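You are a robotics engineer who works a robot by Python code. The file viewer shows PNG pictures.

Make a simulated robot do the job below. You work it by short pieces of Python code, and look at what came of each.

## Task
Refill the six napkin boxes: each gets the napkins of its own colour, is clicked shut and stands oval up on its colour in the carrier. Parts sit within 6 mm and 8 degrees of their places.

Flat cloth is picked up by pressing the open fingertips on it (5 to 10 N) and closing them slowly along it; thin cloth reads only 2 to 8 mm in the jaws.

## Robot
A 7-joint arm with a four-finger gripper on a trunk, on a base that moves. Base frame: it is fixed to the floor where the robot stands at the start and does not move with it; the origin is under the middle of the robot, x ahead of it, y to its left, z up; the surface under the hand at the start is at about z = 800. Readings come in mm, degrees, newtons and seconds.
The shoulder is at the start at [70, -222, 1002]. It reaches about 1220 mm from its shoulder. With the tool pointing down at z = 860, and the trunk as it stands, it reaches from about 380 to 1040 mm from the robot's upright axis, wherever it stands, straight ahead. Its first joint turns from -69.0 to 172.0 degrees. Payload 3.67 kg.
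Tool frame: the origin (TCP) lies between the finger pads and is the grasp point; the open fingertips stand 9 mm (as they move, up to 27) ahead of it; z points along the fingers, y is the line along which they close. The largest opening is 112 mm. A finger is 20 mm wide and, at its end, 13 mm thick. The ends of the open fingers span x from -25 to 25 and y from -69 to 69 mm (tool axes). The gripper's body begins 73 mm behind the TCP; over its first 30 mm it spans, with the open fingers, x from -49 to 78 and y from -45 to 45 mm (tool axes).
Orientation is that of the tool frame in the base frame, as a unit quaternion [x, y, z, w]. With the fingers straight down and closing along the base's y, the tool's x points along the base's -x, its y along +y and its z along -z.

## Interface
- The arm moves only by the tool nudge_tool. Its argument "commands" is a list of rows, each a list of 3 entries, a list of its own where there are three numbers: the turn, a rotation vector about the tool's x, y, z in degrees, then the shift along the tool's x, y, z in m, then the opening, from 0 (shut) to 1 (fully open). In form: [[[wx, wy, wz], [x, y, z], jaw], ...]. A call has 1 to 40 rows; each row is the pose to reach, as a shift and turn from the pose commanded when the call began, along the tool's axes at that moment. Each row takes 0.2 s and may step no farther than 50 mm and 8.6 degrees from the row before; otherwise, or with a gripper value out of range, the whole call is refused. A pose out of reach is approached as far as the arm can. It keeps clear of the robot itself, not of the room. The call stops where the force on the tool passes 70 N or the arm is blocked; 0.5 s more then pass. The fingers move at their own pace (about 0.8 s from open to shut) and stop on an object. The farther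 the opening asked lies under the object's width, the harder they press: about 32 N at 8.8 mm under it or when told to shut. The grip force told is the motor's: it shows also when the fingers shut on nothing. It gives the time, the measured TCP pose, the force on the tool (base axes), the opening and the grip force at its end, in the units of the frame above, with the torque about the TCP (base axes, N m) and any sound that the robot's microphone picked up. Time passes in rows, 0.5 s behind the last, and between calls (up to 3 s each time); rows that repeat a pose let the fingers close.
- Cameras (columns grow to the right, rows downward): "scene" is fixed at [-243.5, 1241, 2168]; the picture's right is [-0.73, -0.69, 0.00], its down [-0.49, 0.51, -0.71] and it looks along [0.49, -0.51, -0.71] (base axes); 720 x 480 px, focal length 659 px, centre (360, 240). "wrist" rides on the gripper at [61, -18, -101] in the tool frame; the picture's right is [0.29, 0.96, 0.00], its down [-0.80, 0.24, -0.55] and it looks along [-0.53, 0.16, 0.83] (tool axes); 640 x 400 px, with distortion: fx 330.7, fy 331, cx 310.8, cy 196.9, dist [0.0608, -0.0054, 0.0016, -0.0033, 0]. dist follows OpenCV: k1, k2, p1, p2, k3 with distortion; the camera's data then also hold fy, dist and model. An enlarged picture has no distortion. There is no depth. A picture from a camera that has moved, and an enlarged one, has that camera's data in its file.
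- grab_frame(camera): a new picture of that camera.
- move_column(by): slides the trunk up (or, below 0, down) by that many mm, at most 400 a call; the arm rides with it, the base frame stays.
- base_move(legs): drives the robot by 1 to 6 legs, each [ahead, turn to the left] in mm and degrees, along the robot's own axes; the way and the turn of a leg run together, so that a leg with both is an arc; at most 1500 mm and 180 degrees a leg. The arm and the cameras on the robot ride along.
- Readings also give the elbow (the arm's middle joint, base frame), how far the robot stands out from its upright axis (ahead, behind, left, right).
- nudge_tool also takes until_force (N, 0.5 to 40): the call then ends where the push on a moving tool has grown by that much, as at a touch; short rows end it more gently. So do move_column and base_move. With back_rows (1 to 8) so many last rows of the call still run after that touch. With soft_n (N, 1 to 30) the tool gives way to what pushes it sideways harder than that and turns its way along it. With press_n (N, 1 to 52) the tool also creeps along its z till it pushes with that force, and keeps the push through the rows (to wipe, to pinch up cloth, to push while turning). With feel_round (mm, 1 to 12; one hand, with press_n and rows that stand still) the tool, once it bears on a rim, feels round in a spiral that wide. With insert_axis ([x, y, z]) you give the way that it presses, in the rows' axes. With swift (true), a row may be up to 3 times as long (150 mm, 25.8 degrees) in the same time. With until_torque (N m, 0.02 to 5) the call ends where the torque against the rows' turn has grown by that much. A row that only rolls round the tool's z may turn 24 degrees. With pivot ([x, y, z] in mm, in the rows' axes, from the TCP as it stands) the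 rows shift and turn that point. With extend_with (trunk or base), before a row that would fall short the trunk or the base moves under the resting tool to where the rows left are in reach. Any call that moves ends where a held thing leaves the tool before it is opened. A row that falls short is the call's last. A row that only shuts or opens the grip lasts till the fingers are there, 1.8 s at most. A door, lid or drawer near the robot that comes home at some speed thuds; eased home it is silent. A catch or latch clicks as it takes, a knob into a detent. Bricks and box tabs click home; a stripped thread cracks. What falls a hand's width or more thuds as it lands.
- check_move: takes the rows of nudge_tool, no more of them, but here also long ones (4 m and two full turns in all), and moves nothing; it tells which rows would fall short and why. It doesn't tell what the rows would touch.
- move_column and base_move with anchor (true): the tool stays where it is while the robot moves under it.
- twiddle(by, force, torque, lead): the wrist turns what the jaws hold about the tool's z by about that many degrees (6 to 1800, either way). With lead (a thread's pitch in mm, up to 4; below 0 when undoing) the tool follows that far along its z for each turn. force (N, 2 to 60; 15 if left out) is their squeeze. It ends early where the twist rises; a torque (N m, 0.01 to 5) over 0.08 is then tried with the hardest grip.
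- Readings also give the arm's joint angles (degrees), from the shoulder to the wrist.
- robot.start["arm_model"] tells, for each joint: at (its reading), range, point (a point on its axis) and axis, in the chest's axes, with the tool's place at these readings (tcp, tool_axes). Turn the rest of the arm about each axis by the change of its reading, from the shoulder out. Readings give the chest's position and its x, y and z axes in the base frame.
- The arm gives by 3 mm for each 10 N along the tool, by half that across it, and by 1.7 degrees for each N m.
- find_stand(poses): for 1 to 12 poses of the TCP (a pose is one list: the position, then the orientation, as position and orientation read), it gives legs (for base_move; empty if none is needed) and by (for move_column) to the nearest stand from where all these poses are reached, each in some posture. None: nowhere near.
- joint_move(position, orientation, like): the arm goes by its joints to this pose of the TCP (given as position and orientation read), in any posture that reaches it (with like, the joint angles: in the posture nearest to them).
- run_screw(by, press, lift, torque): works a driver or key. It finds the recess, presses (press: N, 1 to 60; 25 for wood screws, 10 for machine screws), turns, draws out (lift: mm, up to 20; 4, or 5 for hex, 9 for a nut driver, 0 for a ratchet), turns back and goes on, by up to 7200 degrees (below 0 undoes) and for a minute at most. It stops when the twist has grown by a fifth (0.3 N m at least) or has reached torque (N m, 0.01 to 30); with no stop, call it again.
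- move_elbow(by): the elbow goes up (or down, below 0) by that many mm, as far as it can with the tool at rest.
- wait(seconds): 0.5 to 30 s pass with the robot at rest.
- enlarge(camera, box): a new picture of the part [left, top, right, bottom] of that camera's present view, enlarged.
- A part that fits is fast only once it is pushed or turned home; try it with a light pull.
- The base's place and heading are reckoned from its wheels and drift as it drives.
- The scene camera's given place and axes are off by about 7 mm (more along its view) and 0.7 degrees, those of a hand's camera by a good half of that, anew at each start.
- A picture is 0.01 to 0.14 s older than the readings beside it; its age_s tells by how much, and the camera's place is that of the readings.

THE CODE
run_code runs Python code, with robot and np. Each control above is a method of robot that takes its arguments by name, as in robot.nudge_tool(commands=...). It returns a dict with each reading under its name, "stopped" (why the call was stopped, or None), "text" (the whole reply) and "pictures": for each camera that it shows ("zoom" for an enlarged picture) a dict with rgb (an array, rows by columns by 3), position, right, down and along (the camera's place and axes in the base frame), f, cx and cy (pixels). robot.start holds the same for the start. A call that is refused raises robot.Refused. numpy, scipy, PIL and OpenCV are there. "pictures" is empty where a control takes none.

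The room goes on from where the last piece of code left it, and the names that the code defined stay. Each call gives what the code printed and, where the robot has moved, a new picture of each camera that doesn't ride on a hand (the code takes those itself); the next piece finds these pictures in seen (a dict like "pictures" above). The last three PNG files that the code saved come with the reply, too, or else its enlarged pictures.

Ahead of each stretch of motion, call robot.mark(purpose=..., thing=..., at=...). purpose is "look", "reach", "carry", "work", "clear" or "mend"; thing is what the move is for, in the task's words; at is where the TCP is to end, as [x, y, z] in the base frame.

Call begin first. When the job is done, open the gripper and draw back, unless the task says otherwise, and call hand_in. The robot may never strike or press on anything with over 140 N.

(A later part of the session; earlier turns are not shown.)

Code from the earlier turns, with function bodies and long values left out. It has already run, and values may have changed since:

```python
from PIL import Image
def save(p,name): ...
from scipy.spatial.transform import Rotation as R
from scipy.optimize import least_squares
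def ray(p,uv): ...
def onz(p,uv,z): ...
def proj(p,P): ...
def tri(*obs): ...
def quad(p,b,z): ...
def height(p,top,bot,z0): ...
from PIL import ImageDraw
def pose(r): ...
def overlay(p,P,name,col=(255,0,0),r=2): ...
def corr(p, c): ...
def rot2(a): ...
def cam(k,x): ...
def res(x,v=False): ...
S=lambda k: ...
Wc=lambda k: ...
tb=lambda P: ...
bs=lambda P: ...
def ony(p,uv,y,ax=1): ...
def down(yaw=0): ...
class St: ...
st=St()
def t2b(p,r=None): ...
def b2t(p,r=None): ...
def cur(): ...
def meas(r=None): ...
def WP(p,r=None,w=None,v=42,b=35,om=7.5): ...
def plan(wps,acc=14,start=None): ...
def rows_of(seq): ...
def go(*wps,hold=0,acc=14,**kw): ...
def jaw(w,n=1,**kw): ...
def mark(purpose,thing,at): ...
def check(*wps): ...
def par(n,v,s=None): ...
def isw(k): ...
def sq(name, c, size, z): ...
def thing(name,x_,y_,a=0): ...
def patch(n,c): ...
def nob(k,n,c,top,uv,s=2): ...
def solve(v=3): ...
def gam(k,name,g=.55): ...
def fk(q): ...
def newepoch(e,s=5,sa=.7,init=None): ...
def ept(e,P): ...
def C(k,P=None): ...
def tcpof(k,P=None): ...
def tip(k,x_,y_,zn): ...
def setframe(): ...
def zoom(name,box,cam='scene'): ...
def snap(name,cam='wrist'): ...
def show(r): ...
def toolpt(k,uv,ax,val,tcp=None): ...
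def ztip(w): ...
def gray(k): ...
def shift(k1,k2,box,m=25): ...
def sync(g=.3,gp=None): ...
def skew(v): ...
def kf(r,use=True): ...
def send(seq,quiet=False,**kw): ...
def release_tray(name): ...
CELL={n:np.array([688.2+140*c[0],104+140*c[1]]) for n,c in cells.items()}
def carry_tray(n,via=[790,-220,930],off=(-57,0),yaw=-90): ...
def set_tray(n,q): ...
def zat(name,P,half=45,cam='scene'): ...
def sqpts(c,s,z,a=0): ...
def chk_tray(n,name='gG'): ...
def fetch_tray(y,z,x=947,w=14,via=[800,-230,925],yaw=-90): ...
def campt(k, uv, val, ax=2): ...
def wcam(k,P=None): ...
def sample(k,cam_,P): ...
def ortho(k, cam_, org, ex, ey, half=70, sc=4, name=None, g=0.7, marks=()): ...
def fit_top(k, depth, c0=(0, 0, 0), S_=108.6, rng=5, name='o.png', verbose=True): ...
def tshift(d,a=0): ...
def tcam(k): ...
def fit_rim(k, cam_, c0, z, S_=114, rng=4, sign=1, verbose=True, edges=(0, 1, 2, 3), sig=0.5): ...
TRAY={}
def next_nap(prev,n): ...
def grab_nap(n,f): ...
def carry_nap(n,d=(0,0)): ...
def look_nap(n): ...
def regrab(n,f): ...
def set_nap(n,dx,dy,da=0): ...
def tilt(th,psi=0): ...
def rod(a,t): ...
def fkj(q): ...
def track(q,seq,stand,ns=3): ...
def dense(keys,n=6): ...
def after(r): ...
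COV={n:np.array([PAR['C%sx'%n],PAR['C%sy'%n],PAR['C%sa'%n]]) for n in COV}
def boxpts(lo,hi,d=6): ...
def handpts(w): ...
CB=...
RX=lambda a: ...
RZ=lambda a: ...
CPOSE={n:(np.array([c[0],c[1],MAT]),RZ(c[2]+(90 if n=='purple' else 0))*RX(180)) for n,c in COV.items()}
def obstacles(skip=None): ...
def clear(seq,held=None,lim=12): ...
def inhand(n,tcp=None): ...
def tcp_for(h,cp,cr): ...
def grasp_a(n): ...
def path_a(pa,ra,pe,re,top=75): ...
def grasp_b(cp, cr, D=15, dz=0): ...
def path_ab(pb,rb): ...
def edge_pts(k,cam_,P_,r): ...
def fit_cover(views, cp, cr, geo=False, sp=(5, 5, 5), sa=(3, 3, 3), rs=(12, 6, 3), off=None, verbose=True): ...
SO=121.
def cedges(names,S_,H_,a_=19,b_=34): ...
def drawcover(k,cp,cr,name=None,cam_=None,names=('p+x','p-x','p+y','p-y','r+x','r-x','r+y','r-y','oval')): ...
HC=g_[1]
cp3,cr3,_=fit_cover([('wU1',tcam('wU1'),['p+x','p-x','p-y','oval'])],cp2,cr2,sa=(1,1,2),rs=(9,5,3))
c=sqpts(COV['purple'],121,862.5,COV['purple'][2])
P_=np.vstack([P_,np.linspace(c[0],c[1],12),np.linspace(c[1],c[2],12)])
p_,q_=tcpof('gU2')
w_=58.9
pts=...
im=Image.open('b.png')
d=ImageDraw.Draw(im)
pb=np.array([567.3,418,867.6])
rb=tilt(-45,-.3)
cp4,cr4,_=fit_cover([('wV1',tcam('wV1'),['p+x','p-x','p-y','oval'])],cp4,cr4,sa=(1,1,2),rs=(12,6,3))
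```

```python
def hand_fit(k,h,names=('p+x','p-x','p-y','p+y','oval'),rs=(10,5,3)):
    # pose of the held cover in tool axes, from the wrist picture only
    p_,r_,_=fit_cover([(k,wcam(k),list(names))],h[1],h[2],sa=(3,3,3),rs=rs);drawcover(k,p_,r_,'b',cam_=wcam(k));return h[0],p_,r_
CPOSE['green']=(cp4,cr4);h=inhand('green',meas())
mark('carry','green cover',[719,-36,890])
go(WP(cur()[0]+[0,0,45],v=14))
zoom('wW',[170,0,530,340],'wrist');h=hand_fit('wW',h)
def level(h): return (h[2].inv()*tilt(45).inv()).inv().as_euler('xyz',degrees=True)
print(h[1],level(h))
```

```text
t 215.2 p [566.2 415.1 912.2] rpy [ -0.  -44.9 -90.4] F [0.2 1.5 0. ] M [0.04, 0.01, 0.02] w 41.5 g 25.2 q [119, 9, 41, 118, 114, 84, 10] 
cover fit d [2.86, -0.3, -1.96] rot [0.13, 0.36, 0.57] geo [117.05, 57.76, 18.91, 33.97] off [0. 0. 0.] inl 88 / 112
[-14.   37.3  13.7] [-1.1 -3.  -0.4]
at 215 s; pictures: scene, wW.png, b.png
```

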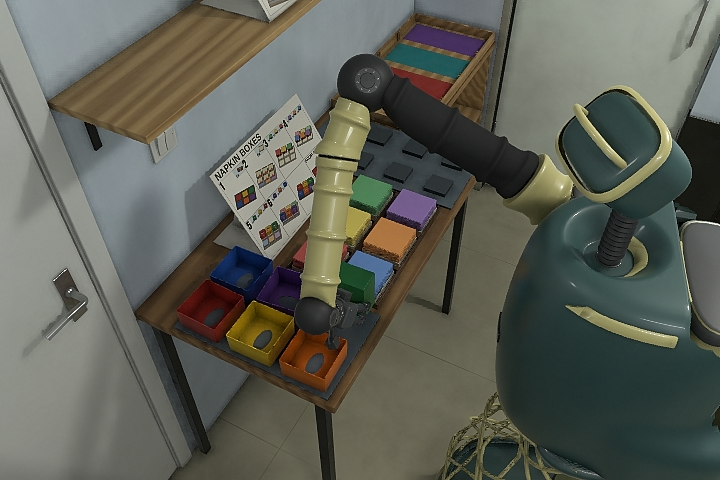

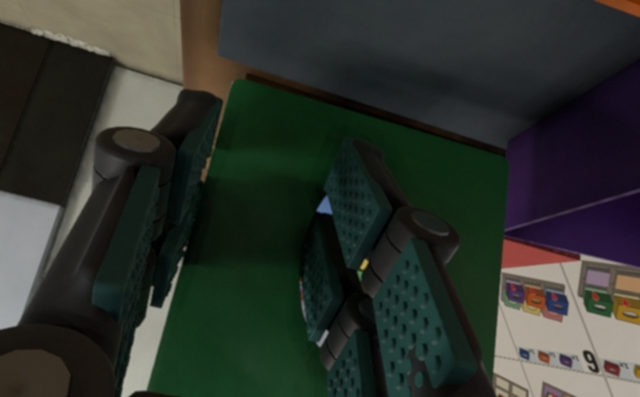

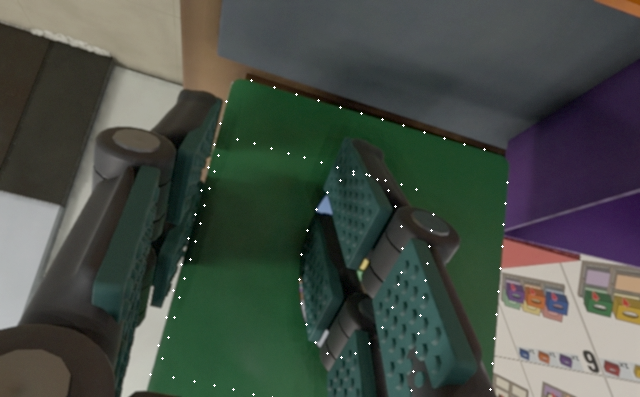

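```python
def fit_tray(n,k=None):
    k='t_'+n;zat(k,[*CELL[n],830]);f=fit_rim(k,tcam(k),TRAY[n][:3],820.5,S_=113.5,edges=(1,2),rng=2.5,verbose=False)
    return f
for n in('green','purple'):
    f=fit_tray(n);print(n,np.round(f,2),TRAY[n]);overlay(tcam('t_'+n),np.vstack([sqpts(f,113.5,820.5,f[2]),sqpts(f,109,850.3,f[2])]),'t_'+n+'.png',r=2)
def place_pose(n,h,zr): return tcp_for(h,np.r_[TRAY[n][:2],zr+HC],RZ(TRAY[n][2]))
def path_b(n,h,zr=862):
    p,r_=cur();ph,rh=place_pose(n,h,zr)
    return [WP([p[0],p[1]-5,985],r_,v=25,b=35),WP([ph[0],ph[1]+15,985],rh,b=35),WP(ph,v=15)]
wb_=path_b('green',h);s=plan(wb_);clear([(a,b,41.5) for a,b,c in s],h,lim=20);print(wb_[-1]['p']);check(*wb_,WP(wb_[-1]['p']-[0,0,55]))
```

```text
green [757.1 -34.5  -0.2 113.5 113.5] [757.5 -34.1  -0.1 113.5 113.3]
purple [615.  -37.2  -0.2 113.5 113.5] [615.9 -36.8  -0.2 113.5 113.4]
rows 18 held-nap green 10.3@18
[721.2 -34.6 941.3]
every row is in reach
at 215 s; pictures: scene, t_green.png, t_purple.png
```

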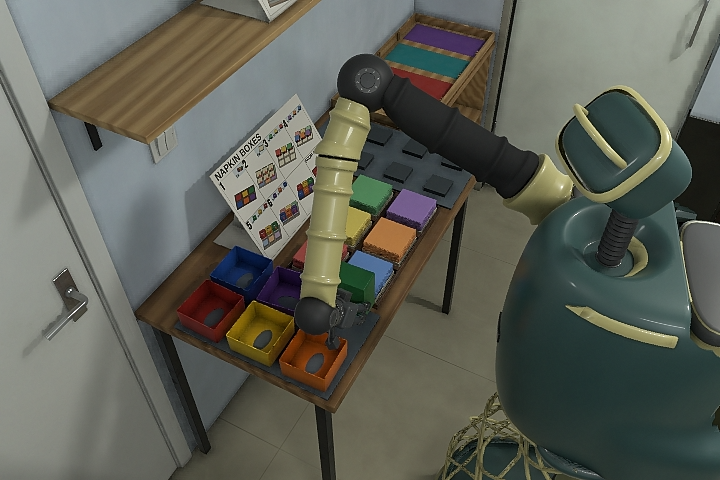

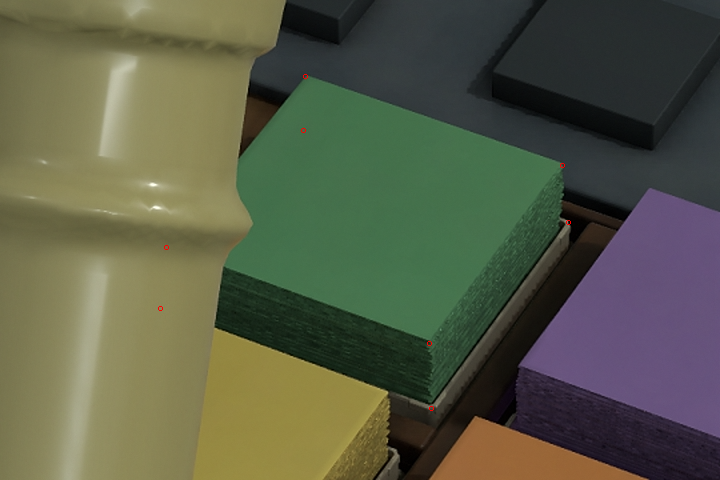

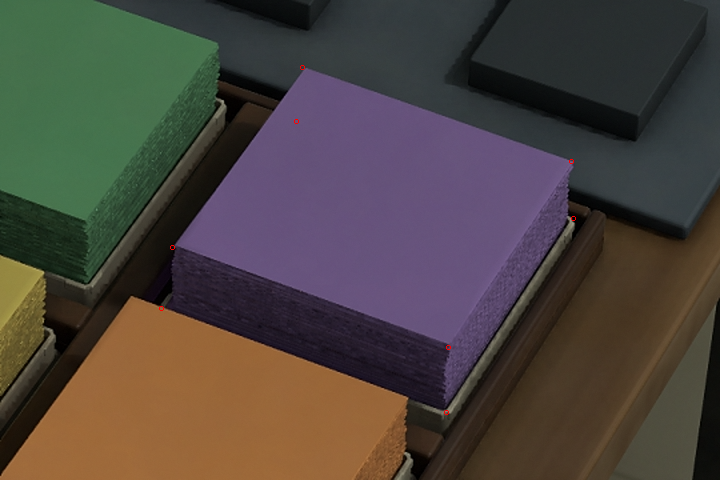

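```python
mark('carry','green cover',wb_[-1]['p']-[0,0,52])
go(*wb_)
def look_place(n,h,names=('p+x','p-x','p+y','p-y','r+y','r-x','vFL','vNR')):
    zoom('wW',[170,0,530,340],'wrist');h=hand_fit('wW',h);print('in hand',h[1],level(h))
    p,r_=cur();cp,cr=p+r_.apply(h[1]),r_*h[2];print('by hand',cp,cr.as_euler('xyz',degrees=True))
    zat('gX',[*TRAY[n][:2],cp[2]-35],half=55)
    cp2,cr2,_=fit_cover([('gX',tcam('gX'),list(names))],cp,cr,sp=(5,5,.3),sa=(2,2,2),rs=(12,6,3));drawcover('gX',cp2,cr2,'a',names=names)
    print('by scene',cp2,cr2.as_euler('xyz',degrees=True),'rim centre',cp2+cr2.apply([0,0,-HC]),'tray',TRAY[n][:3]);return h,cp2,cr2
h,cs_,rs_=look_place('green',h)
```

```text
t 220.1 p [719.8 -31.9 942.8] rpy [ -4.2  46.3 -92.9] F [ 0.3 -0.2 -0.6] M [-0.01, 0.01, -0.03] w 41.5 g 24.9 q [147, 104, 33, 102, 123, 79, -73] 
cover fit d [-0.04, -0.41, -0.92] rot [0.17, -0.14, -0.08] geo [117.05, 57.76, 18.91, 33.97] off [0. 0. 0.] inl 81 / 102
in hand [-14.   36.9  12.8] [-1.3 -3.  -0.2]
by hand [756.8 -34.6 920.8] [-0.2  0.   0.1]
cover fit d [2.41, -1.42, -0.9] rot [-0.02, 0.31, -0.42] geo [117.05, 57.76, 18.91, 33.97] off [0. 0. 0.] inl 145 / 166
by scene [759.2 -36.  919.9] [-0.2  0.3 -0.3] rim centre [758.8 -36.2 862.2] tray [757.5 -34.1  -0.1]
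at 220 s; pictures: scene, b.png, gX.png, a.png
```

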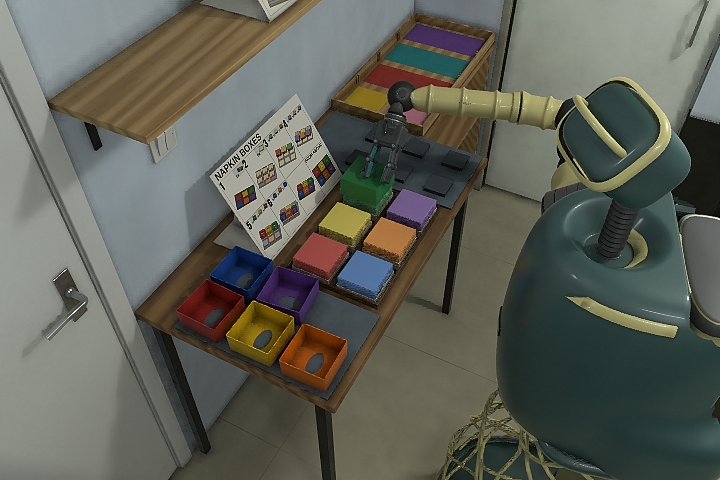

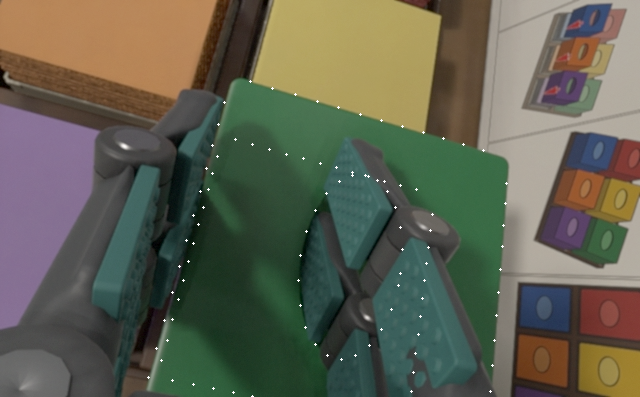

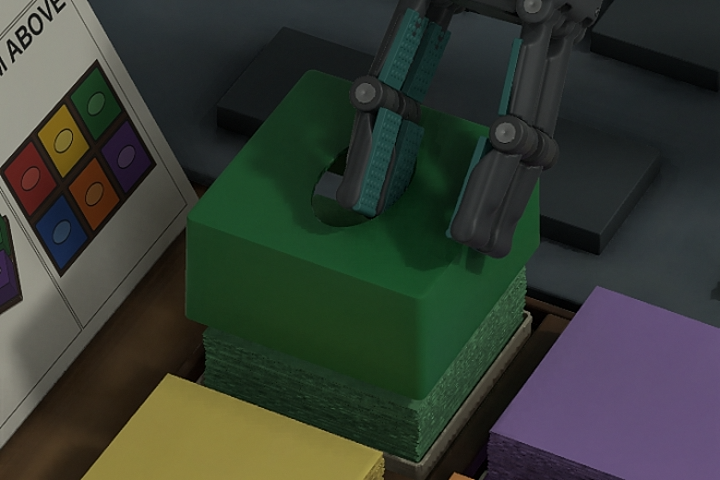

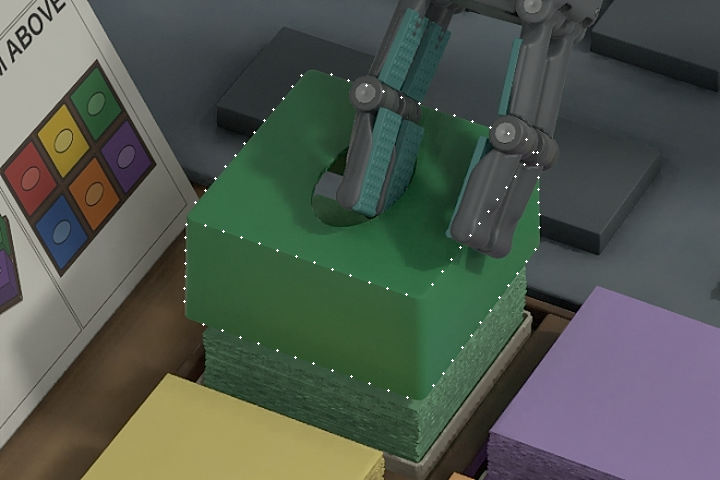

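```python
NZ=850.3
def fit_sq(k,cam_,c0,z,S_,edges=(0,1,2,3),rs=(10,5,3),free=False):
    t=np.linspace(-1,1,24)
    def model(x_):
        h_=x_[3]/2;o=np.ones(24)*h_;u=t*(h_-4);E=[np.c_[o,u,0*u],np.c_[-o,u,0*u],np.c_[u,o,0*u],np.c_[u,-o,0*u]]
        return [np.r_[x_[:2],z]+E[e]@rot2(x_[2]).T for e in edges]
    x0=np.r_[c0[:3],S_];x_=x0.copy()
    for r_ in rs:
        M=[edge_pts(k,cam_,P_,r_) for P_ in model(x_)]
        def f(x_):
            out=[]
            for P_,m in zip(model(x_),M):
                uv=proj(cam_,P_);out+=[(uv[i]-q)@n for i,q,n in m]
            return np.r_[out,(x_-x0)*[.05,.05,.3,.1 if free else 50]]
        s=least_squares(f,x_,loss='soft_l1' if r_==rs[0] else 'cauchy',f_scale=.7);x_=s.x
    return x_,int((abs(s.fun[:-4])<1).sum())
def cmdcam(k):
    c=wcam(k);p,r_=cur();c['position']=p+r_.apply(c['position'])
    for a in('right','down','along'):c[a]=r_.apply(c[a])
    return c
NT={}
for n in('yellow','red','orange','purple','blue'):
    zat('n_'+n,[*CELL[n],845]);NT[n],i=fit_sq('n_'+n,tcam('n_'+n),TRAY[n],NZ,109,free=True);print(n,np.round(NT[n],2),i,'tray',TRAY[n][:3],fit_tray(n)[:3])
snap('wX')
for n,e in(('yellow',(0,1,2)),('orange',(0,3,2)),('purple',(0,2))): print(n,*fit_sq('wX',cmdcam('wX'),NT[n],NZ,109,edges=e,rs=(7,4,2),free=n=='yellow'))
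overlay(cmdcam('wX'),np.vstack([sqpts(NT[n],109,NZ,NT[n][2]) for n in('yellow','orange','purple')]),'a.png')
```

```text
yellow [759.4 103.5  -0.3 108.8] 96 tray [758.3 104.8  -0.1] [758.4 105.   -0.4]
red [759.3 242.8  -0.3 108.3] 96 tray [758.6 244.3   0. ] [758.4 244.5   0.2]
orange [617.8 100.4  -0.3 108.4] 91 tray [619.  101.6  -0.2] [617.9 102.   -0.3]
purple [614.8 -38.2  -0.5 108.4] 96 tray [615.9 -36.8  -0.2] [615.  -37.3  -0.2]
blue [619.4 246.   -0.1 108.5] 96 tray [618.7 246.3   0.1] [618.7 246.9   0.1]
yellow [757.6 103.3  -0.2 108.8] 37
orange [616.3 100.1  -0.2 109. ] 38
purple [612.5 -38.5  -0.5 109. ] 37
at 220 s; pictures: t_blue.png, wX.png, a.png
```

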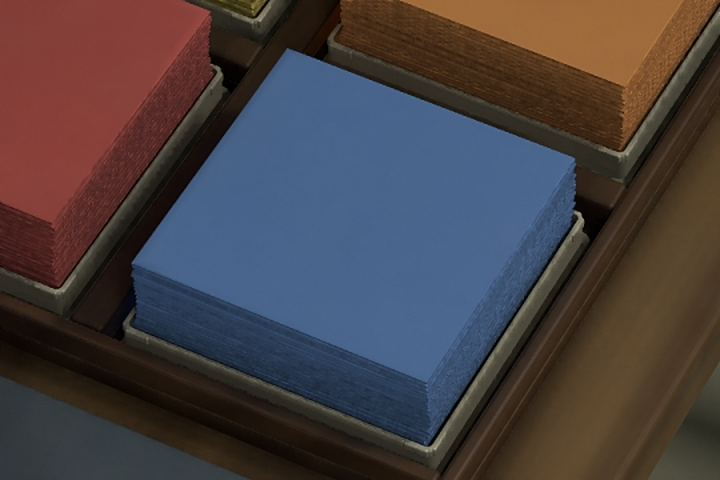

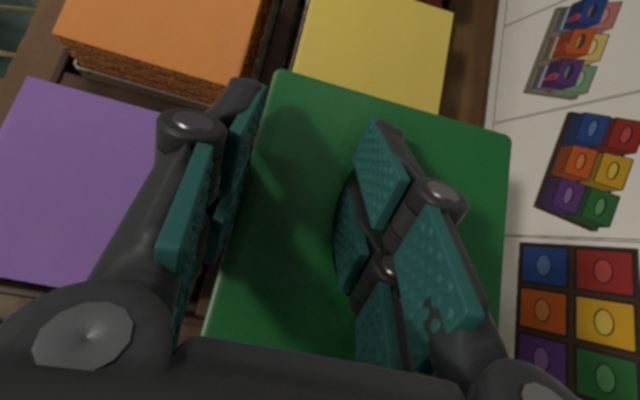

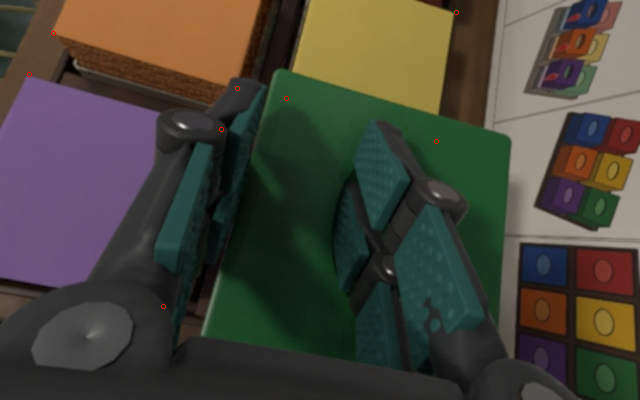

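```python
p,r_=cur();z_h=p[2]
r=go(WP(p+[-.8,-.5,-5],v=5,b=0),WP(p+[-.8,-.5,-58],v=5),until_force=4)
print('rim z about',863+cur()[0][2]-z_h)
zat('gY',[757,-34,835],half=45);gam('gY','gY.png',.6)
zoom('wW',[170,0,530,340],'wrist');h2=hand_fit('wW',h);print('in hand',h2[1],level(h2))
```

```text
t 223.2 p [718.8 -32.6 890.4] rpy [ -4.2  46.3 -92.9] F [ 0.6  0.2 -0.4] M [0.05, -0.04, -0.03] w 41.5 g 24.7 q [148, 103, 26, 99, 124, 75, -78] ['stopped in row 13: the force on the tool changed by as much as was asked; the commanded pose now lies on the r']
rim z about 811.6845074537449
cover fit d [0.9, 0.21, -0.88] rot [0.71, -0.1, 0.7] geo [117.05, 57.76, 18.91, 33.97] off [0. 0. 0.] inl 70 / 105
in hand [-13.1  37.1  11.9] [-1.4 -2.  -0.2]
at 223 s; pictures: scene, gY.png, wW.png, b.png
```

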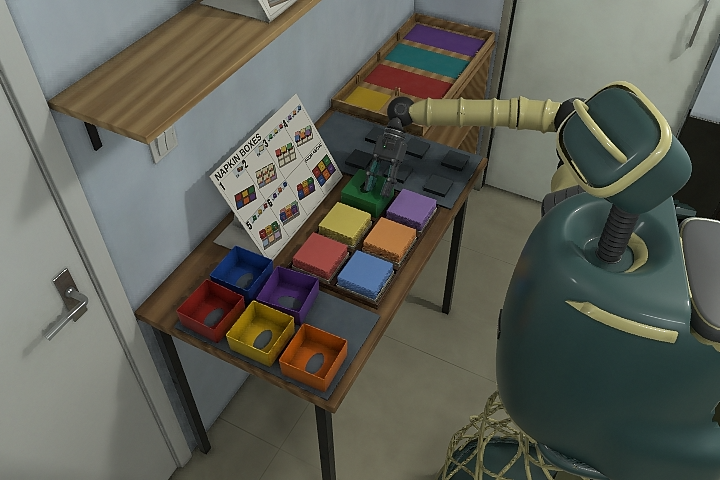

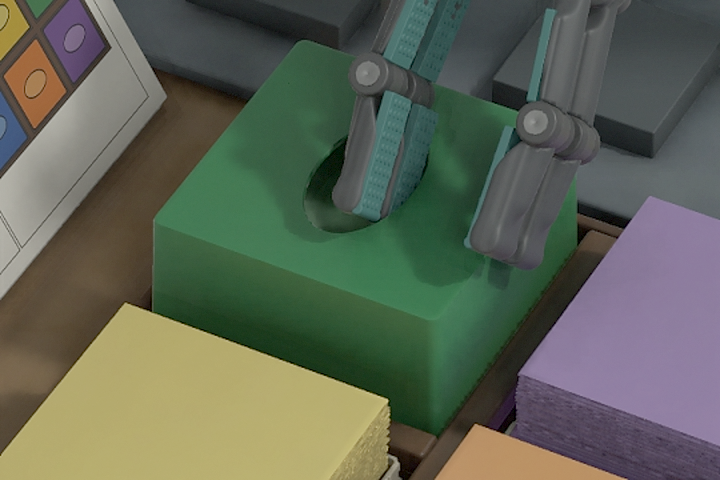

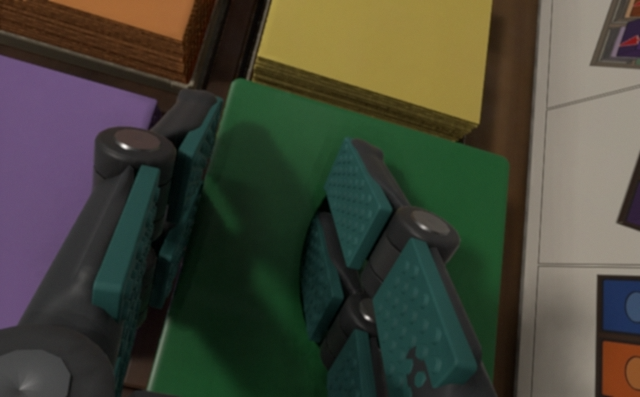

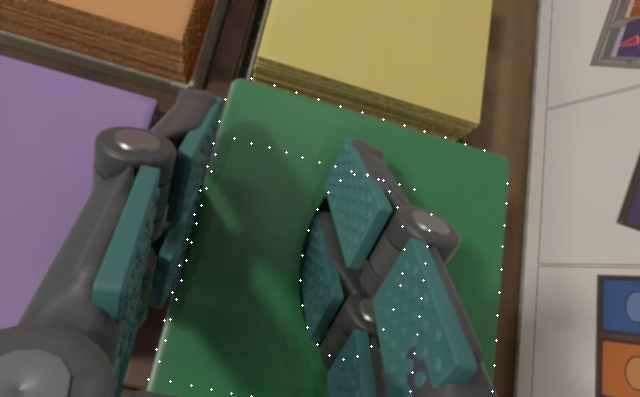

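```python
def release_and_hover(n):
    p,r_=cur();mark('clear',n+' cover',p+[0,0,28]);send([(p+[0,0,.5],r_,56)]*2,quiet=True)
    q=np.r_[TRAY[n][:2]+[-1,-1],901];mark('work',n+' box',q-[0,0,9])
    go(WP(p+[0,-3,28],r_,v=14,b=10),WP(q+[0,0,16],tilt(0),b=8),WP(q,v=10))
    return q
def top_z(n,name='gZ'):
    zat(name,[*TRAY[n][:2],845],half=45);gam(name,name+'.png',.6)
q=release_and_hover('green');top_z('green','gZ0')
r=go(WP(q-[0,0,6],v=3),until_force=3)
```

```text
t 227.4 p [757.4 -33.5 901.1] rpy [  0.    0.  -89.9] F [ 0.   0.1 -0.4] M [0.03, -0.02, 0.0] w 55.9 g 0.1 q [139, 83, 28, 108, 91, 76, -53] 
t 228.4 p [757.7 -35.2 894.6] rpy [  0.    0.  -90.1] F [-0.3 -0.4 -0.3] M [0.0, 0.0, 0.01] w 55.9 g 0.0 q [139, 83, 28, 108, 91, 75, -53] ['heard: snap']
at 229 s; pictures: scene, gZ0.png
```

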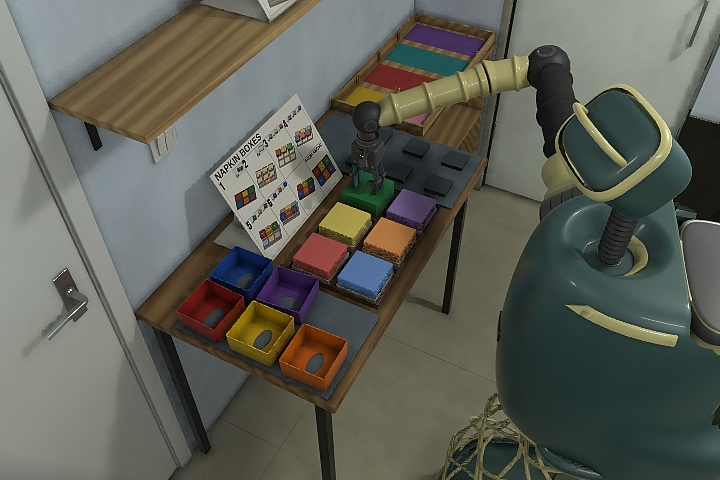

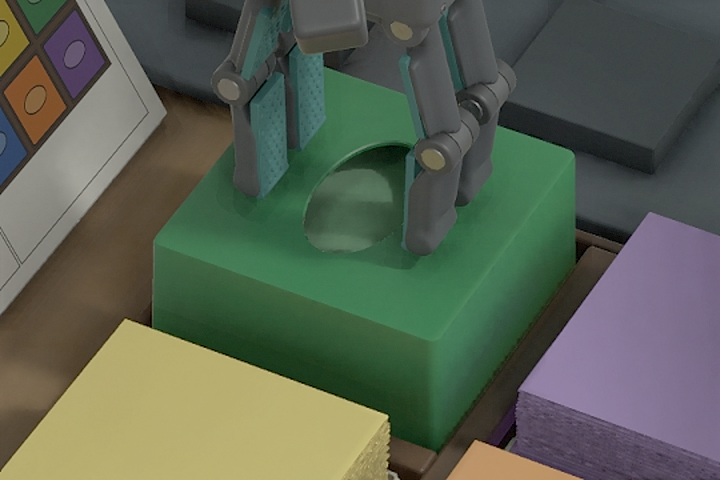

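```python
top_z('green','gZ1')
r=go(WP(q-[0,0,18],v=3),until_force=20)
top_z('green','gZ2')
print(shift('gZ0','gZ1',(140,225,200,275)),shift('gZ0','gZ2',(140,225,200,275)),shift('gZ0','gZ1',(545,130,590,200)),shift('gZ0','gZ2',(545,130,590,200)))
```

```text
t 230.3 p [757.6 -33.4 894.6] rpy [  0.2  -0.  -89.9] F [ 1.2 -0.1  5.6] M [-0.02, 0.03, -0.01] w 55.9 g 0.0 q [138, 83, 28, 108, 91, 75, -53] ['stopped in row 5: the force on the tool changed by as much as was asked; the commanded pose now lies on the ro']
(array([0.1, 2.1]), np.float32(0.9858904)) (array([0.1, 2.7]), np.float32(0.98194516)) (array([-0.,  2.]), np.float32(0.99409145)) (array([-0.3,  2.5]), np.float32(0.9906812))
at 230 s; pictures: scene, gZ1.png, gZ2.png
```

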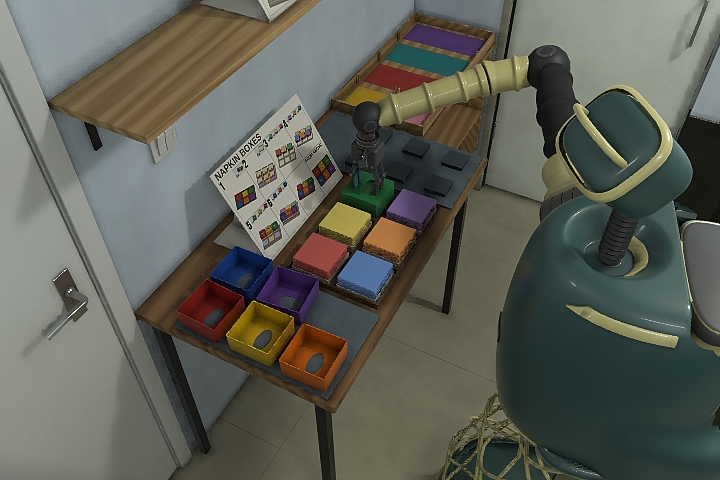

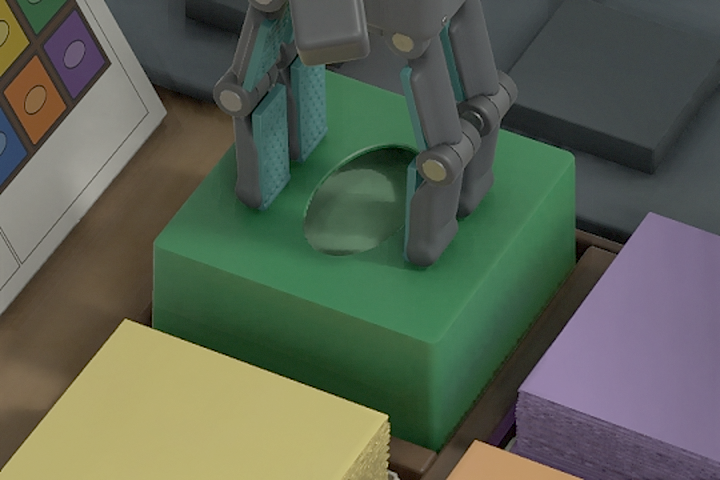

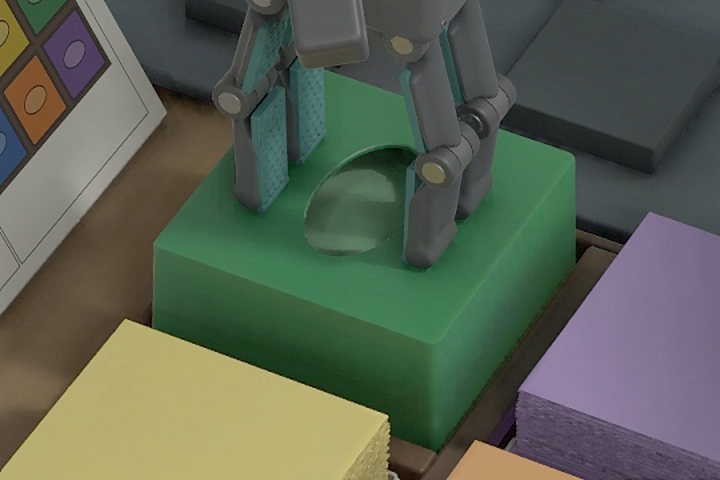

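```python
HG=h;HC=58.;RIM=864.5;MAT=806.5
CB=[([-SO/2,-SO/2,-HC],[-SO/2+3,SO/2,0]),([SO/2-3,-SO/2,-HC],[SO/2,SO/2,0]),([-SO/2,-SO/2,-HC],[SO/2,-SO/2+3,0]),([-SO/2,SO/2-3,-HC],[SO/2,SO/2,0])]+CB[4:]
CP=boxpts([-SO/2,-SO/2,-HC],[SO/2,SO/2,0],8)
for n,c in COV.items(): CPOSE[n]=(np.array([c[0],c[1],MAT]),RZ(c[2]+(90 if n=='purple' else 0))*RX(180))
def shut(n): CPOSE[n]=(np.r_[TRAY[n][:2],868.5],RZ(0))
shut('green')
PE=np.array([547.7,333,877.]);RE=tilt(45);SIDE2=(np.array([604.8,393.3,866.5]),RZ(1.9)*RX(-91.3))
PB=np.array([566.8,415.5,866.6]);RB=tilt(-45,-.3)
def path_to_a(n):
    p,r_=cur();pa,ra=grasp_a(n)
    return pa,ra,[WP([p[0],p[1],938],r_,w=50,v=25,b=22),WP(pa+[0,0,72],ra,14,b=30),WP(pa+[0,0,36],v=20,b=0),WP(pa,v=11)]
def path_a(pa,ra,top=72): return [WP(pa+[0,0,top],ra,v=22,b=18),WP(PE+[0,0,top+8],RE,b=30),WP(PE+[0,0,7],v=15)]
pa,ra,wa=path_to_a('yellow');s=plan(wa);clear(s)
clear(plan(path_a(pa,ra),start=(pa,ra,2)),inhand('yellow',(pa,ra)));check(*wa,*path_a(pa,ra))
```

```text
rows 22 finger-cover green 8.7@1; finger-cover yellow 5.2@22; finger-cover orange 4.2@22
rows 20 held-table 9.2@20; held-cover purple -1.3@6; held-cover orange 5.8@6
every row is in reach
at 230 s; pictures: scene
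```

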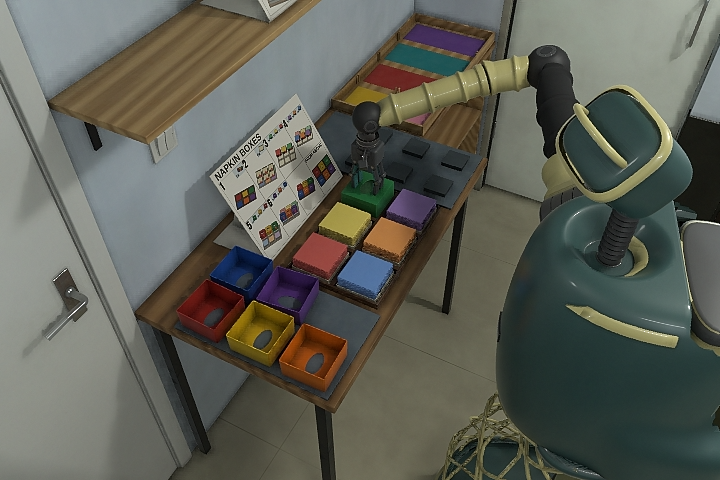

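```python
def path_to_a(n,w=12):
    p,r_=cur();pa,ra=grasp_a(n);pa=pa+[.5,0,1]
    return pa,ra,[WP([p[0],p[1],938],r_,w=50,v=25,b=22),WP(pa+[0,0,72],ra,w,b=30),WP(pa+[0,0,36],v=20,b=0),WP(pa,v=11)]
def path_a(pa,ra,top=112): return [WP(pa+[0,0,top],ra,v=25,b=35),WP(PE+[0,0,top-5],RE,b=35),WP(PE+[0,0,7],v=18)]
pa,ra,wa=path_to_a('yellow');s=plan(wa);clear(s)
clear(plan(path_a(pa,ra),start=(pa,ra,2)),inhand('yellow',(pa,ra)))
mark('reach','yellow cover',pa);go(*wa)
snap('wS');drawcover('wS',*CPOSE['yellow'],cam_=cmdcam('wS'))
```

```text
rows 22 finger-cover green 8.7@1; finger-cover yellow 4.3@19; finger-cover orange 6.0@22
rows 22 held-table 9.2@22; held-cover purple 5.6@1
t 235.8 p [698.8 543.4 868.3] rpy [ -0.1 -44.9 -89.2] F [-0.1 -0.4  0.2] M [-0.04, -0.02, -0.05] w 11.8 g 0.1 q [108, 2, 44, 89, 112, 93, -4]
at 236 s; pictures: scene, wS.png
```

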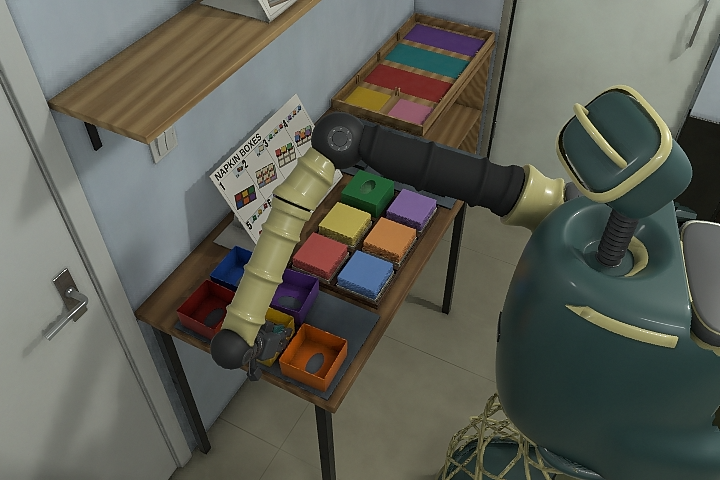

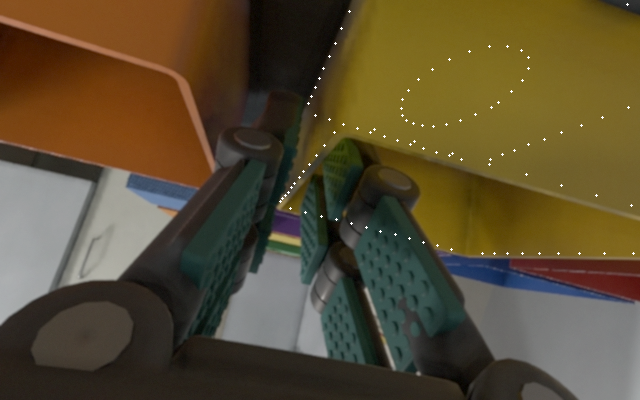

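```python
def flip_a(n,pa,ra,path=None):
    jaw(0)
    assert 1<st.last['gripper_width']<4
    mark('carry',n+' cover',PE)
    go(*(path or path_a(pa,ra)))
    assert 1<st.last['gripper_width']<4 and not st.last['stopped']
    r=go(WP(PE-[0,0,7],v=4),until_force=3)
    assert r['stopped']
    zat('gT',[607,370,870],half=60)
    cp,cr,_=fit_cover([('gT',tcam('gT'),['p+x','p-x','p+y','p-y','oval','r-y','r-x'])],np.array([606.5,393.5,864.6]),RZ(1.9)*RX(-89.6),sp=(5,5,.1),sa=(2,1,3),rs=(12,6,3))
    d=cp-[606.5,393.5,864.6];d[2]=0
    mark('clear',n+' cover',cur()[0]+[0,-40,40]);jaw(16,quiet=True)
    CPOSE[n]=(SIDE2[0]+d,SIDE2[1])
    mark('reach',n+' cover',PB+d)
    go(*path_ab(PB+d+[0,2,0],RB))
    zoom('wU1',[190,50,530,340],'wrist')
    cp,cr,_=fit_cover([('wU1',cmdcam('wU1'),['p+x','p-x','p-y','oval'])],*CPOSE[n],sa=(1,1,1),rs=(14,7,3));drawcover('wU1',cp,cr,'b',cam_=cmdcam('wU1'))
    print(cp,(cr*RX(90)).as_euler('xyz',degrees=True));CPOSE[n]=(cp,cr)
flip_a('yellow',pa,ra)
```

```text
t 236.4 p [698.9 543.7 868.3] rpy [  0.3 -44.8 -89.5] F [1.2 0.8 1.3] M [0.04, -0.19, 0.01] w 2.3 g 27.6 q [108, 2, 44, 89, 112, 93, -4] ['mean force: [-0.13, -0.07, 0.7]']
t 241.2 p [545.9 331.2 883.6] rpy [ -0.1  45.2 -90.2] F [-0.5  0.2 -0.7] M [-0.04, 0.06, -0.01] w 2.3 g 27.6 q [109, 77, 44, 138, 90, 25, -24] 
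t 242.6 p [546.6 333.  875.3] rpy [  0.3  45.2 -90. ] F [-0.3 -0.2  1.3] M [0.03, -0.01, -0.01] w 2.3 g 27.7 q [107, 76, 45, 138, 89, 25, -24] ['stopped in row 4: the force on the tool changed by as much as was asked; the commanded pose now lies on the ro']
cover fit d [-0.96, -1.35, -0.01] rot [-0.29, -0.04, -0.02] geo [117.05, 57.76, 18.91, 33.97] off [0. 0. 0.] inl 162 / 191
t 247.2 p [566.5 440.6 891.1] rpy [ -0.3 -45.1 -90. ] F [-0.1  0.  -0.1] M [-0.01, 0.01, 0.0] w 59.3 g 0.2 q [112, 11, 46, 114, 110, 90, 13] 
cover fit d [0.04, 1.95, -0.79] rot [1.05, 0.2, -0.7] geo [117.05, 57.76, 18.91, 33.97] off [0. 0. 0.] inl 78 / 104
[603.9 393.9 865.7] [-0.2  0.2  1.2]
at 247 s; pictures: scene, gT.png, wU1.png, b.png
```

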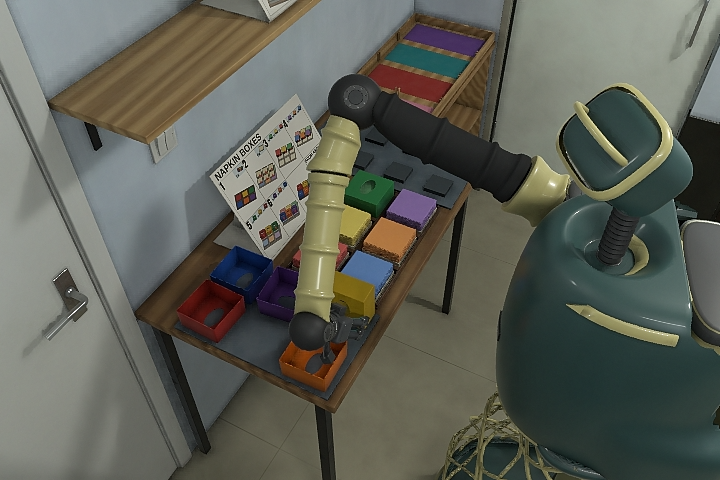

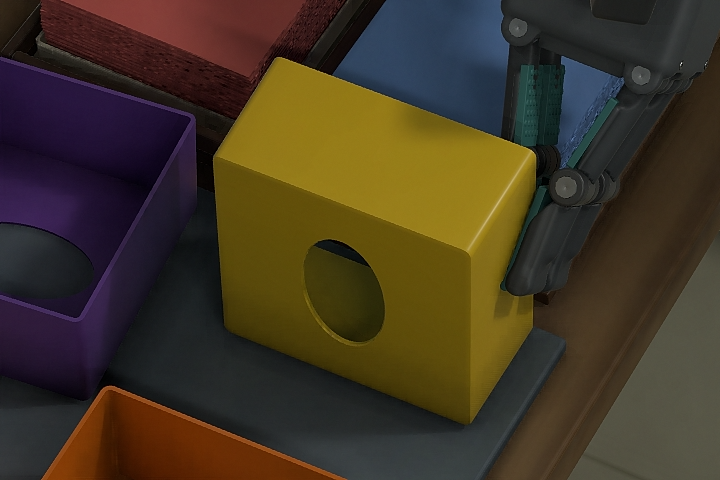

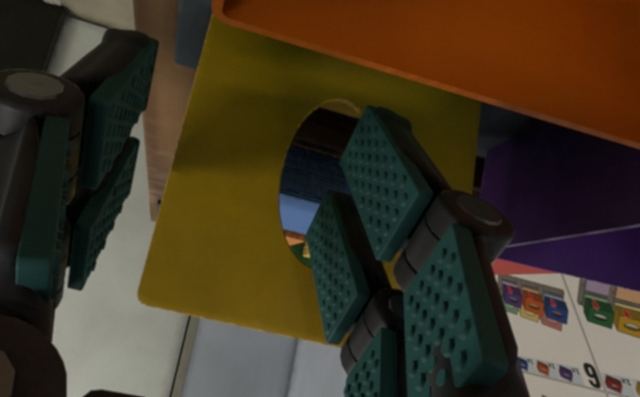

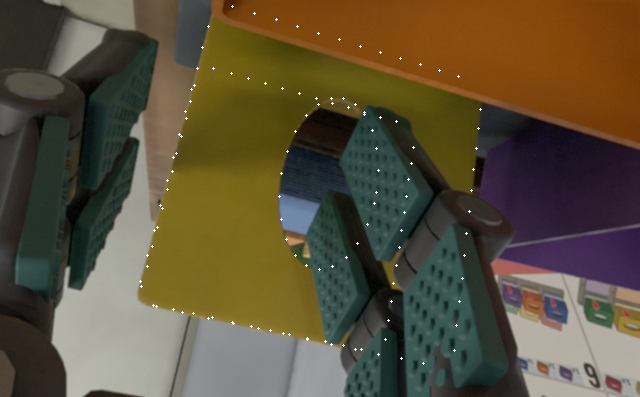

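```python
def path_b(n,h,zr=862):
    p,r_=cur();ph,rh=place_pose(n,h,zr)
    return [WP([p[0],p[1],985],r_,v=25,b=35),WP([ph[0],ph[1]+10,985],rh,b=30),WP(ph,v=15)]
def flip_b(n):
    cp,cr=CPOSE[n];pb=cp+[-37.7,20.3,.5]
    mark('reach',n+' cover',pb)
    go(WP(pb,RB,v=7));jaw(34)
    assert 39<st.last['gripper_width']<44
    h=(n,HG[1],HG[2]);wb_=path_b(n,h);clear([(a,b,41.5) for a,b,c in plan(wb_)],h,lim=10)
    mark('carry',n+' cover',wb_[-1]['p']-[0,0,50]);go(*wb_)
    return look_place(n,h)
h,cs_,rs_=flip_b('yellow')
```

```text
t 248.9 p [565.5 414.8 865.9] rpy [ -0.4 -45.  -90. ] F [0.4 0.1 0.1] M [0.01, -0.01, 0.01] w 59.3 g 0.1 q [111, 12, 44, 116, 107, 88, 14] 
t 249.7 p [565.9 414.6 866.2] rpy [ -0.3 -44.9 -90.1] F [ 0.6 -0.2  0.3] M [0.03, 0.02, 0.0] w 41.4 g 25.1 q [111, 13, 44, 116, 107, 88, 14] ['mean force: [-0.41, 0.16, 0.19]']
rows 20 clear
t 254.2 p [722.2 105.4 941.7] rpy [ -4.6  46.1 -93. ] F [-0.7  0.1 -0.4] M [0.03, 0.03, 0.04] w 42.0 g 25.5 q [122, 90, 45, 110, 131, 58, -71] 
cover fit d [0.2, -0.08, 0.85] rot [0.72, -0.26, 0.57] geo [117.05, 57.76, 18.91, 33.97] off [0. 0. 0.] inl 76 / 99
in hand [-13.8  36.8  13.6] [-1.5 -2.1 -0.1]
by hand [758.2 105.6 919.7] [-0.3  0.9  0. ]
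cover fit d [2.96, -5.05, -4.14] rot [-0.24, 0.38, -0.36] geo [117.05, 57.76, 18.91, 33.97] off [0. 0. 0.] inl 147 / 167
by scene [761.1 100.6 915.6] [-0.5  1.3 -0.3] rim centre [759.8 100.1 857.6] tray [758.3 104.8  -0.1]
at 254 s; pictures: scene, b.png, gX.png, a.png
```

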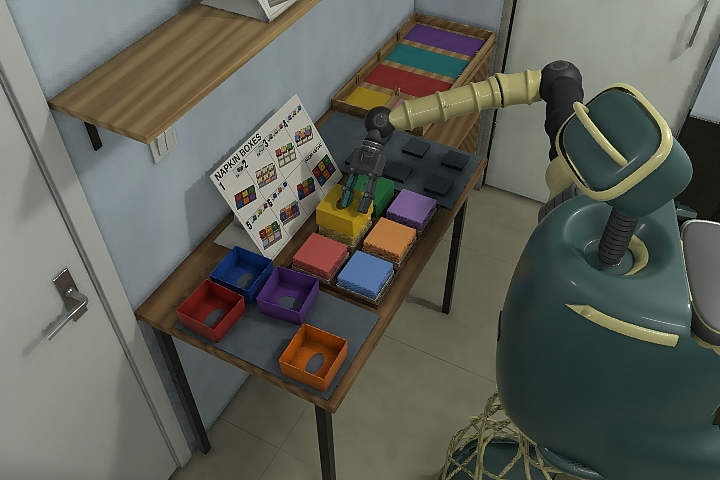

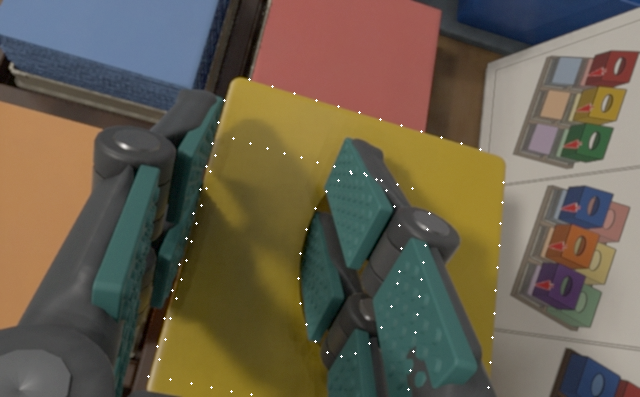

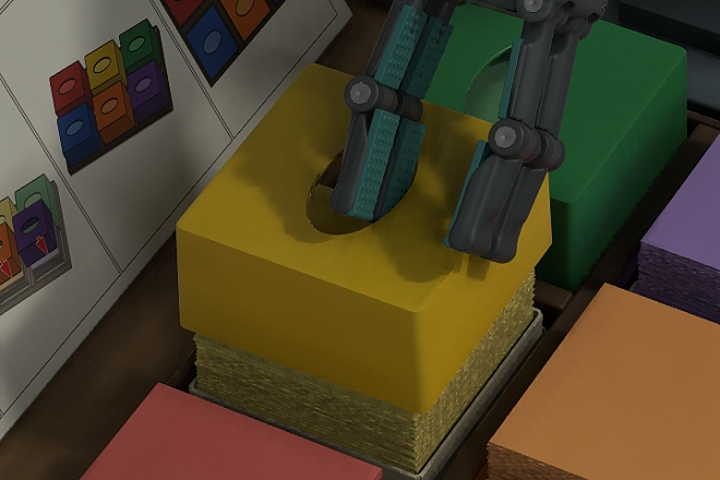

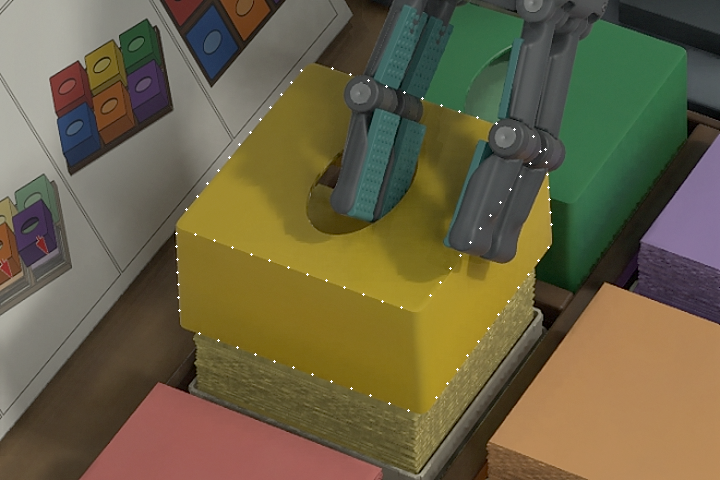

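```python
def along_ray(P,z): o=tcam('full')['position'];return o+(P-o)*(z-o[2])/(P[2]-o[2])
gp,gr,_=fit_cover([('gZ2',tcam('gZ2'),['p+x','p-x','p+y','p-y','vFL','vNR'])],*CPOSE['green'],sa=(.1,.1,1),rs=(10,5,3))
for z in(866,868,870): print(z,along_ray(gp,z))
NZ=851.3
for n in NT: NT[n][:2]=along_ray(np.r_[NT[n][:2],850.3],NZ)[:2]
def offsets(n,h,cs_,rs_,nb):
    p,r_=cur();cp,cr=p+r_.apply(h[1]),r_*h[2];snap('wX');D=[]
    for m,e in nb:
        f,i=fit_sq('wX',cmdcam('wX'),NT[m],NZ,108.8,edges=e,rs=(7,4,2));D.append(f[:2]-NT[m][:2]);print(m,D[-1],i)
    rim=cp+cr.apply([0,0,-HC]);a=rim[:2]-TRAY[n][:2]-(np.mean(D,0) if D else 0)
    b=(along_ray(cs_,cp[2])+rs_.apply([0,0,-HC]))[:2]-TRAY[n][:2]
    e=(cr.as_euler('xyz',degrees=True)+rs_.as_euler('xyz',degrees=True))/2-[0,0,TRAY[n][2]]
    print('rim offset by wrist',a,'by scene',b,'lean',e);return a,b,e,rim
a,b,e,rim=offsets('yellow',h,cs_,rs_,(('red',(0,1,2)),('blue',(0,3,2)),('orange',(0,2))))
```

```text
cover fit d [-0.82, 1.0, -1.45] rot [0.1, 0.04, 0.11] geo [117.05, 57.76, 18.91, 33.97] off [0. 0. 0.] inl 102 / 116
866 [757.2 -34.2 866. ]
868 [756.2 -32.2 868. ]
870 [755.1 -30.2 870. ]
red [0.  1.2] 37
blue [0.3 1.2] 37
orange [-2.7  1.2] 33
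rim offset by wrist [-0.2 -0.7] by scene [-0.7 -0.9] lean [-0.4  1.1 -0. ]
at 254 s; pictures: wX.png
```

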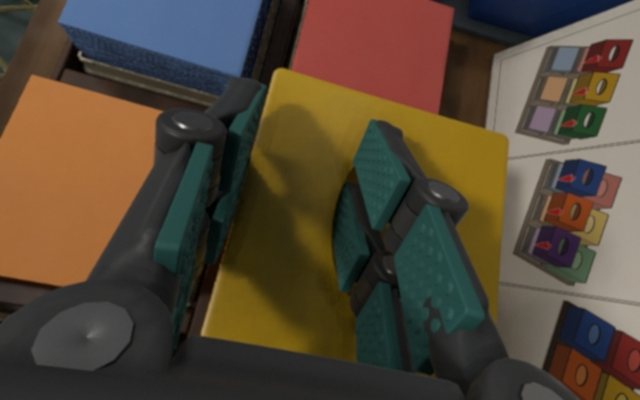

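```python
def lower(n,off,e,rim):
    p,r_=cur();dR=R.from_euler('xyz',e,degrees=True).inv();p2=rim+dR.apply(p-rim)-np.r_[off,0];r2=dR*r_
    r=go(WP(p2-[0,0,5],r2,v=5,b=0),WP(p2+[0,0,806-rim[2]],v=5),until_force=4)
    zr=rim[2]+cur()[0][2]-p2[2];print('rim z about',round(zr,1))
    zat('gY',[*TRAY[n][:2],835],half=45);gam('gY','gY.png',.6);return zr
def press(n):
    q=release_and_hover(n);top_z(n,'gZ0')
    r=go(WP(q-[0,0,16],v=3),until_force=20);top_z(n,'gZ2');shut(n);return r
zr=lower('yellow',(a+b)/2,e,rim)
```

```text
t 257.1 p [721.3 104.6 890.5] rpy [ -2.9  46.6 -91.9] F [-1.2  0.4 -0.8] M [-0.01, 0.03, -0.05] w 41.5 g 25.3 q [119, 88, 42, 108, 134, 52, -77] ['stopped in row 12: the force on the tool changed by as much as was asked; the commanded pose now lies on the r']
rim z about 811.9
at 257 s; pictures: scene, gY.png
```

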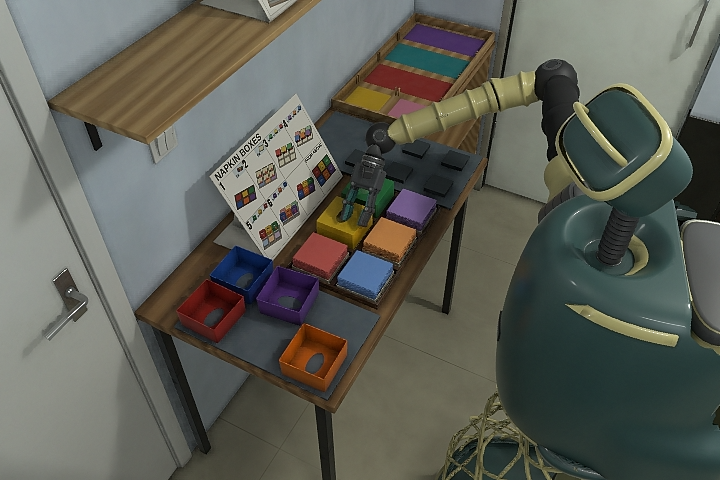

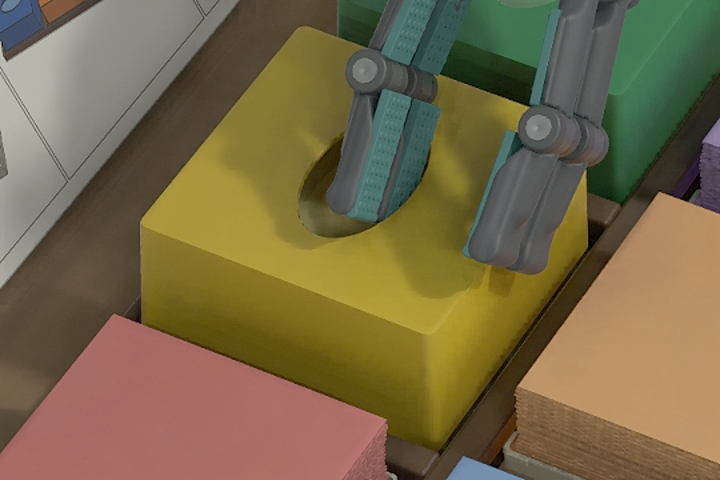

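```python
r=press('yellow')
print(shift('gZ0','gZ2',(128,225,190,280)),shift('gZ0','gZ2',(400,320,460,380)))
pa,ra,wa=path_to_a('red');s=plan(wa);clear(s)
clear(plan(path_a(pa,ra),start=(pa,ra,2)),inhand('red',(pa,ra)));check(*wa,*path_a(pa,ra))
```

```text
t 260.7 p [757.3 103.3 901.7] rpy [ -0.2   0.3 -89.9] F [-0.9  0.4 -0.2] M [0.02, -0.01, -0.02] w 55.9 g 0.1 q [124, 71, 39, 113, 94, 70, -38] 
t 262.8 p [758.4 103.4 894.7] rpy [  0.   0. -90.] F [ 1.2 -1.6  4.3] M [-0.04, 0.0, 0.0] w 55.9 g 0.1 q [124, 70, 39, 112, 93, 69, -38] ['heard: snap', 'stopped in row 6: the force on the tool changed by as much as was asked; the commanded pose now lies on the ro']
(array([-1.1,  2.7]), np.float32(0.9934536)) (array([-1.4,  3. ]), np.float32(0.9926982))
rows 19 finger-cover yellow 8.6@1; finger-cover red 4.3@16
rows 22 held-table 9.2@22; held-cover blue 11.7@1
every row is in reach
at 263 s; pictures: scene, gZ0.png, gZ2.png
```

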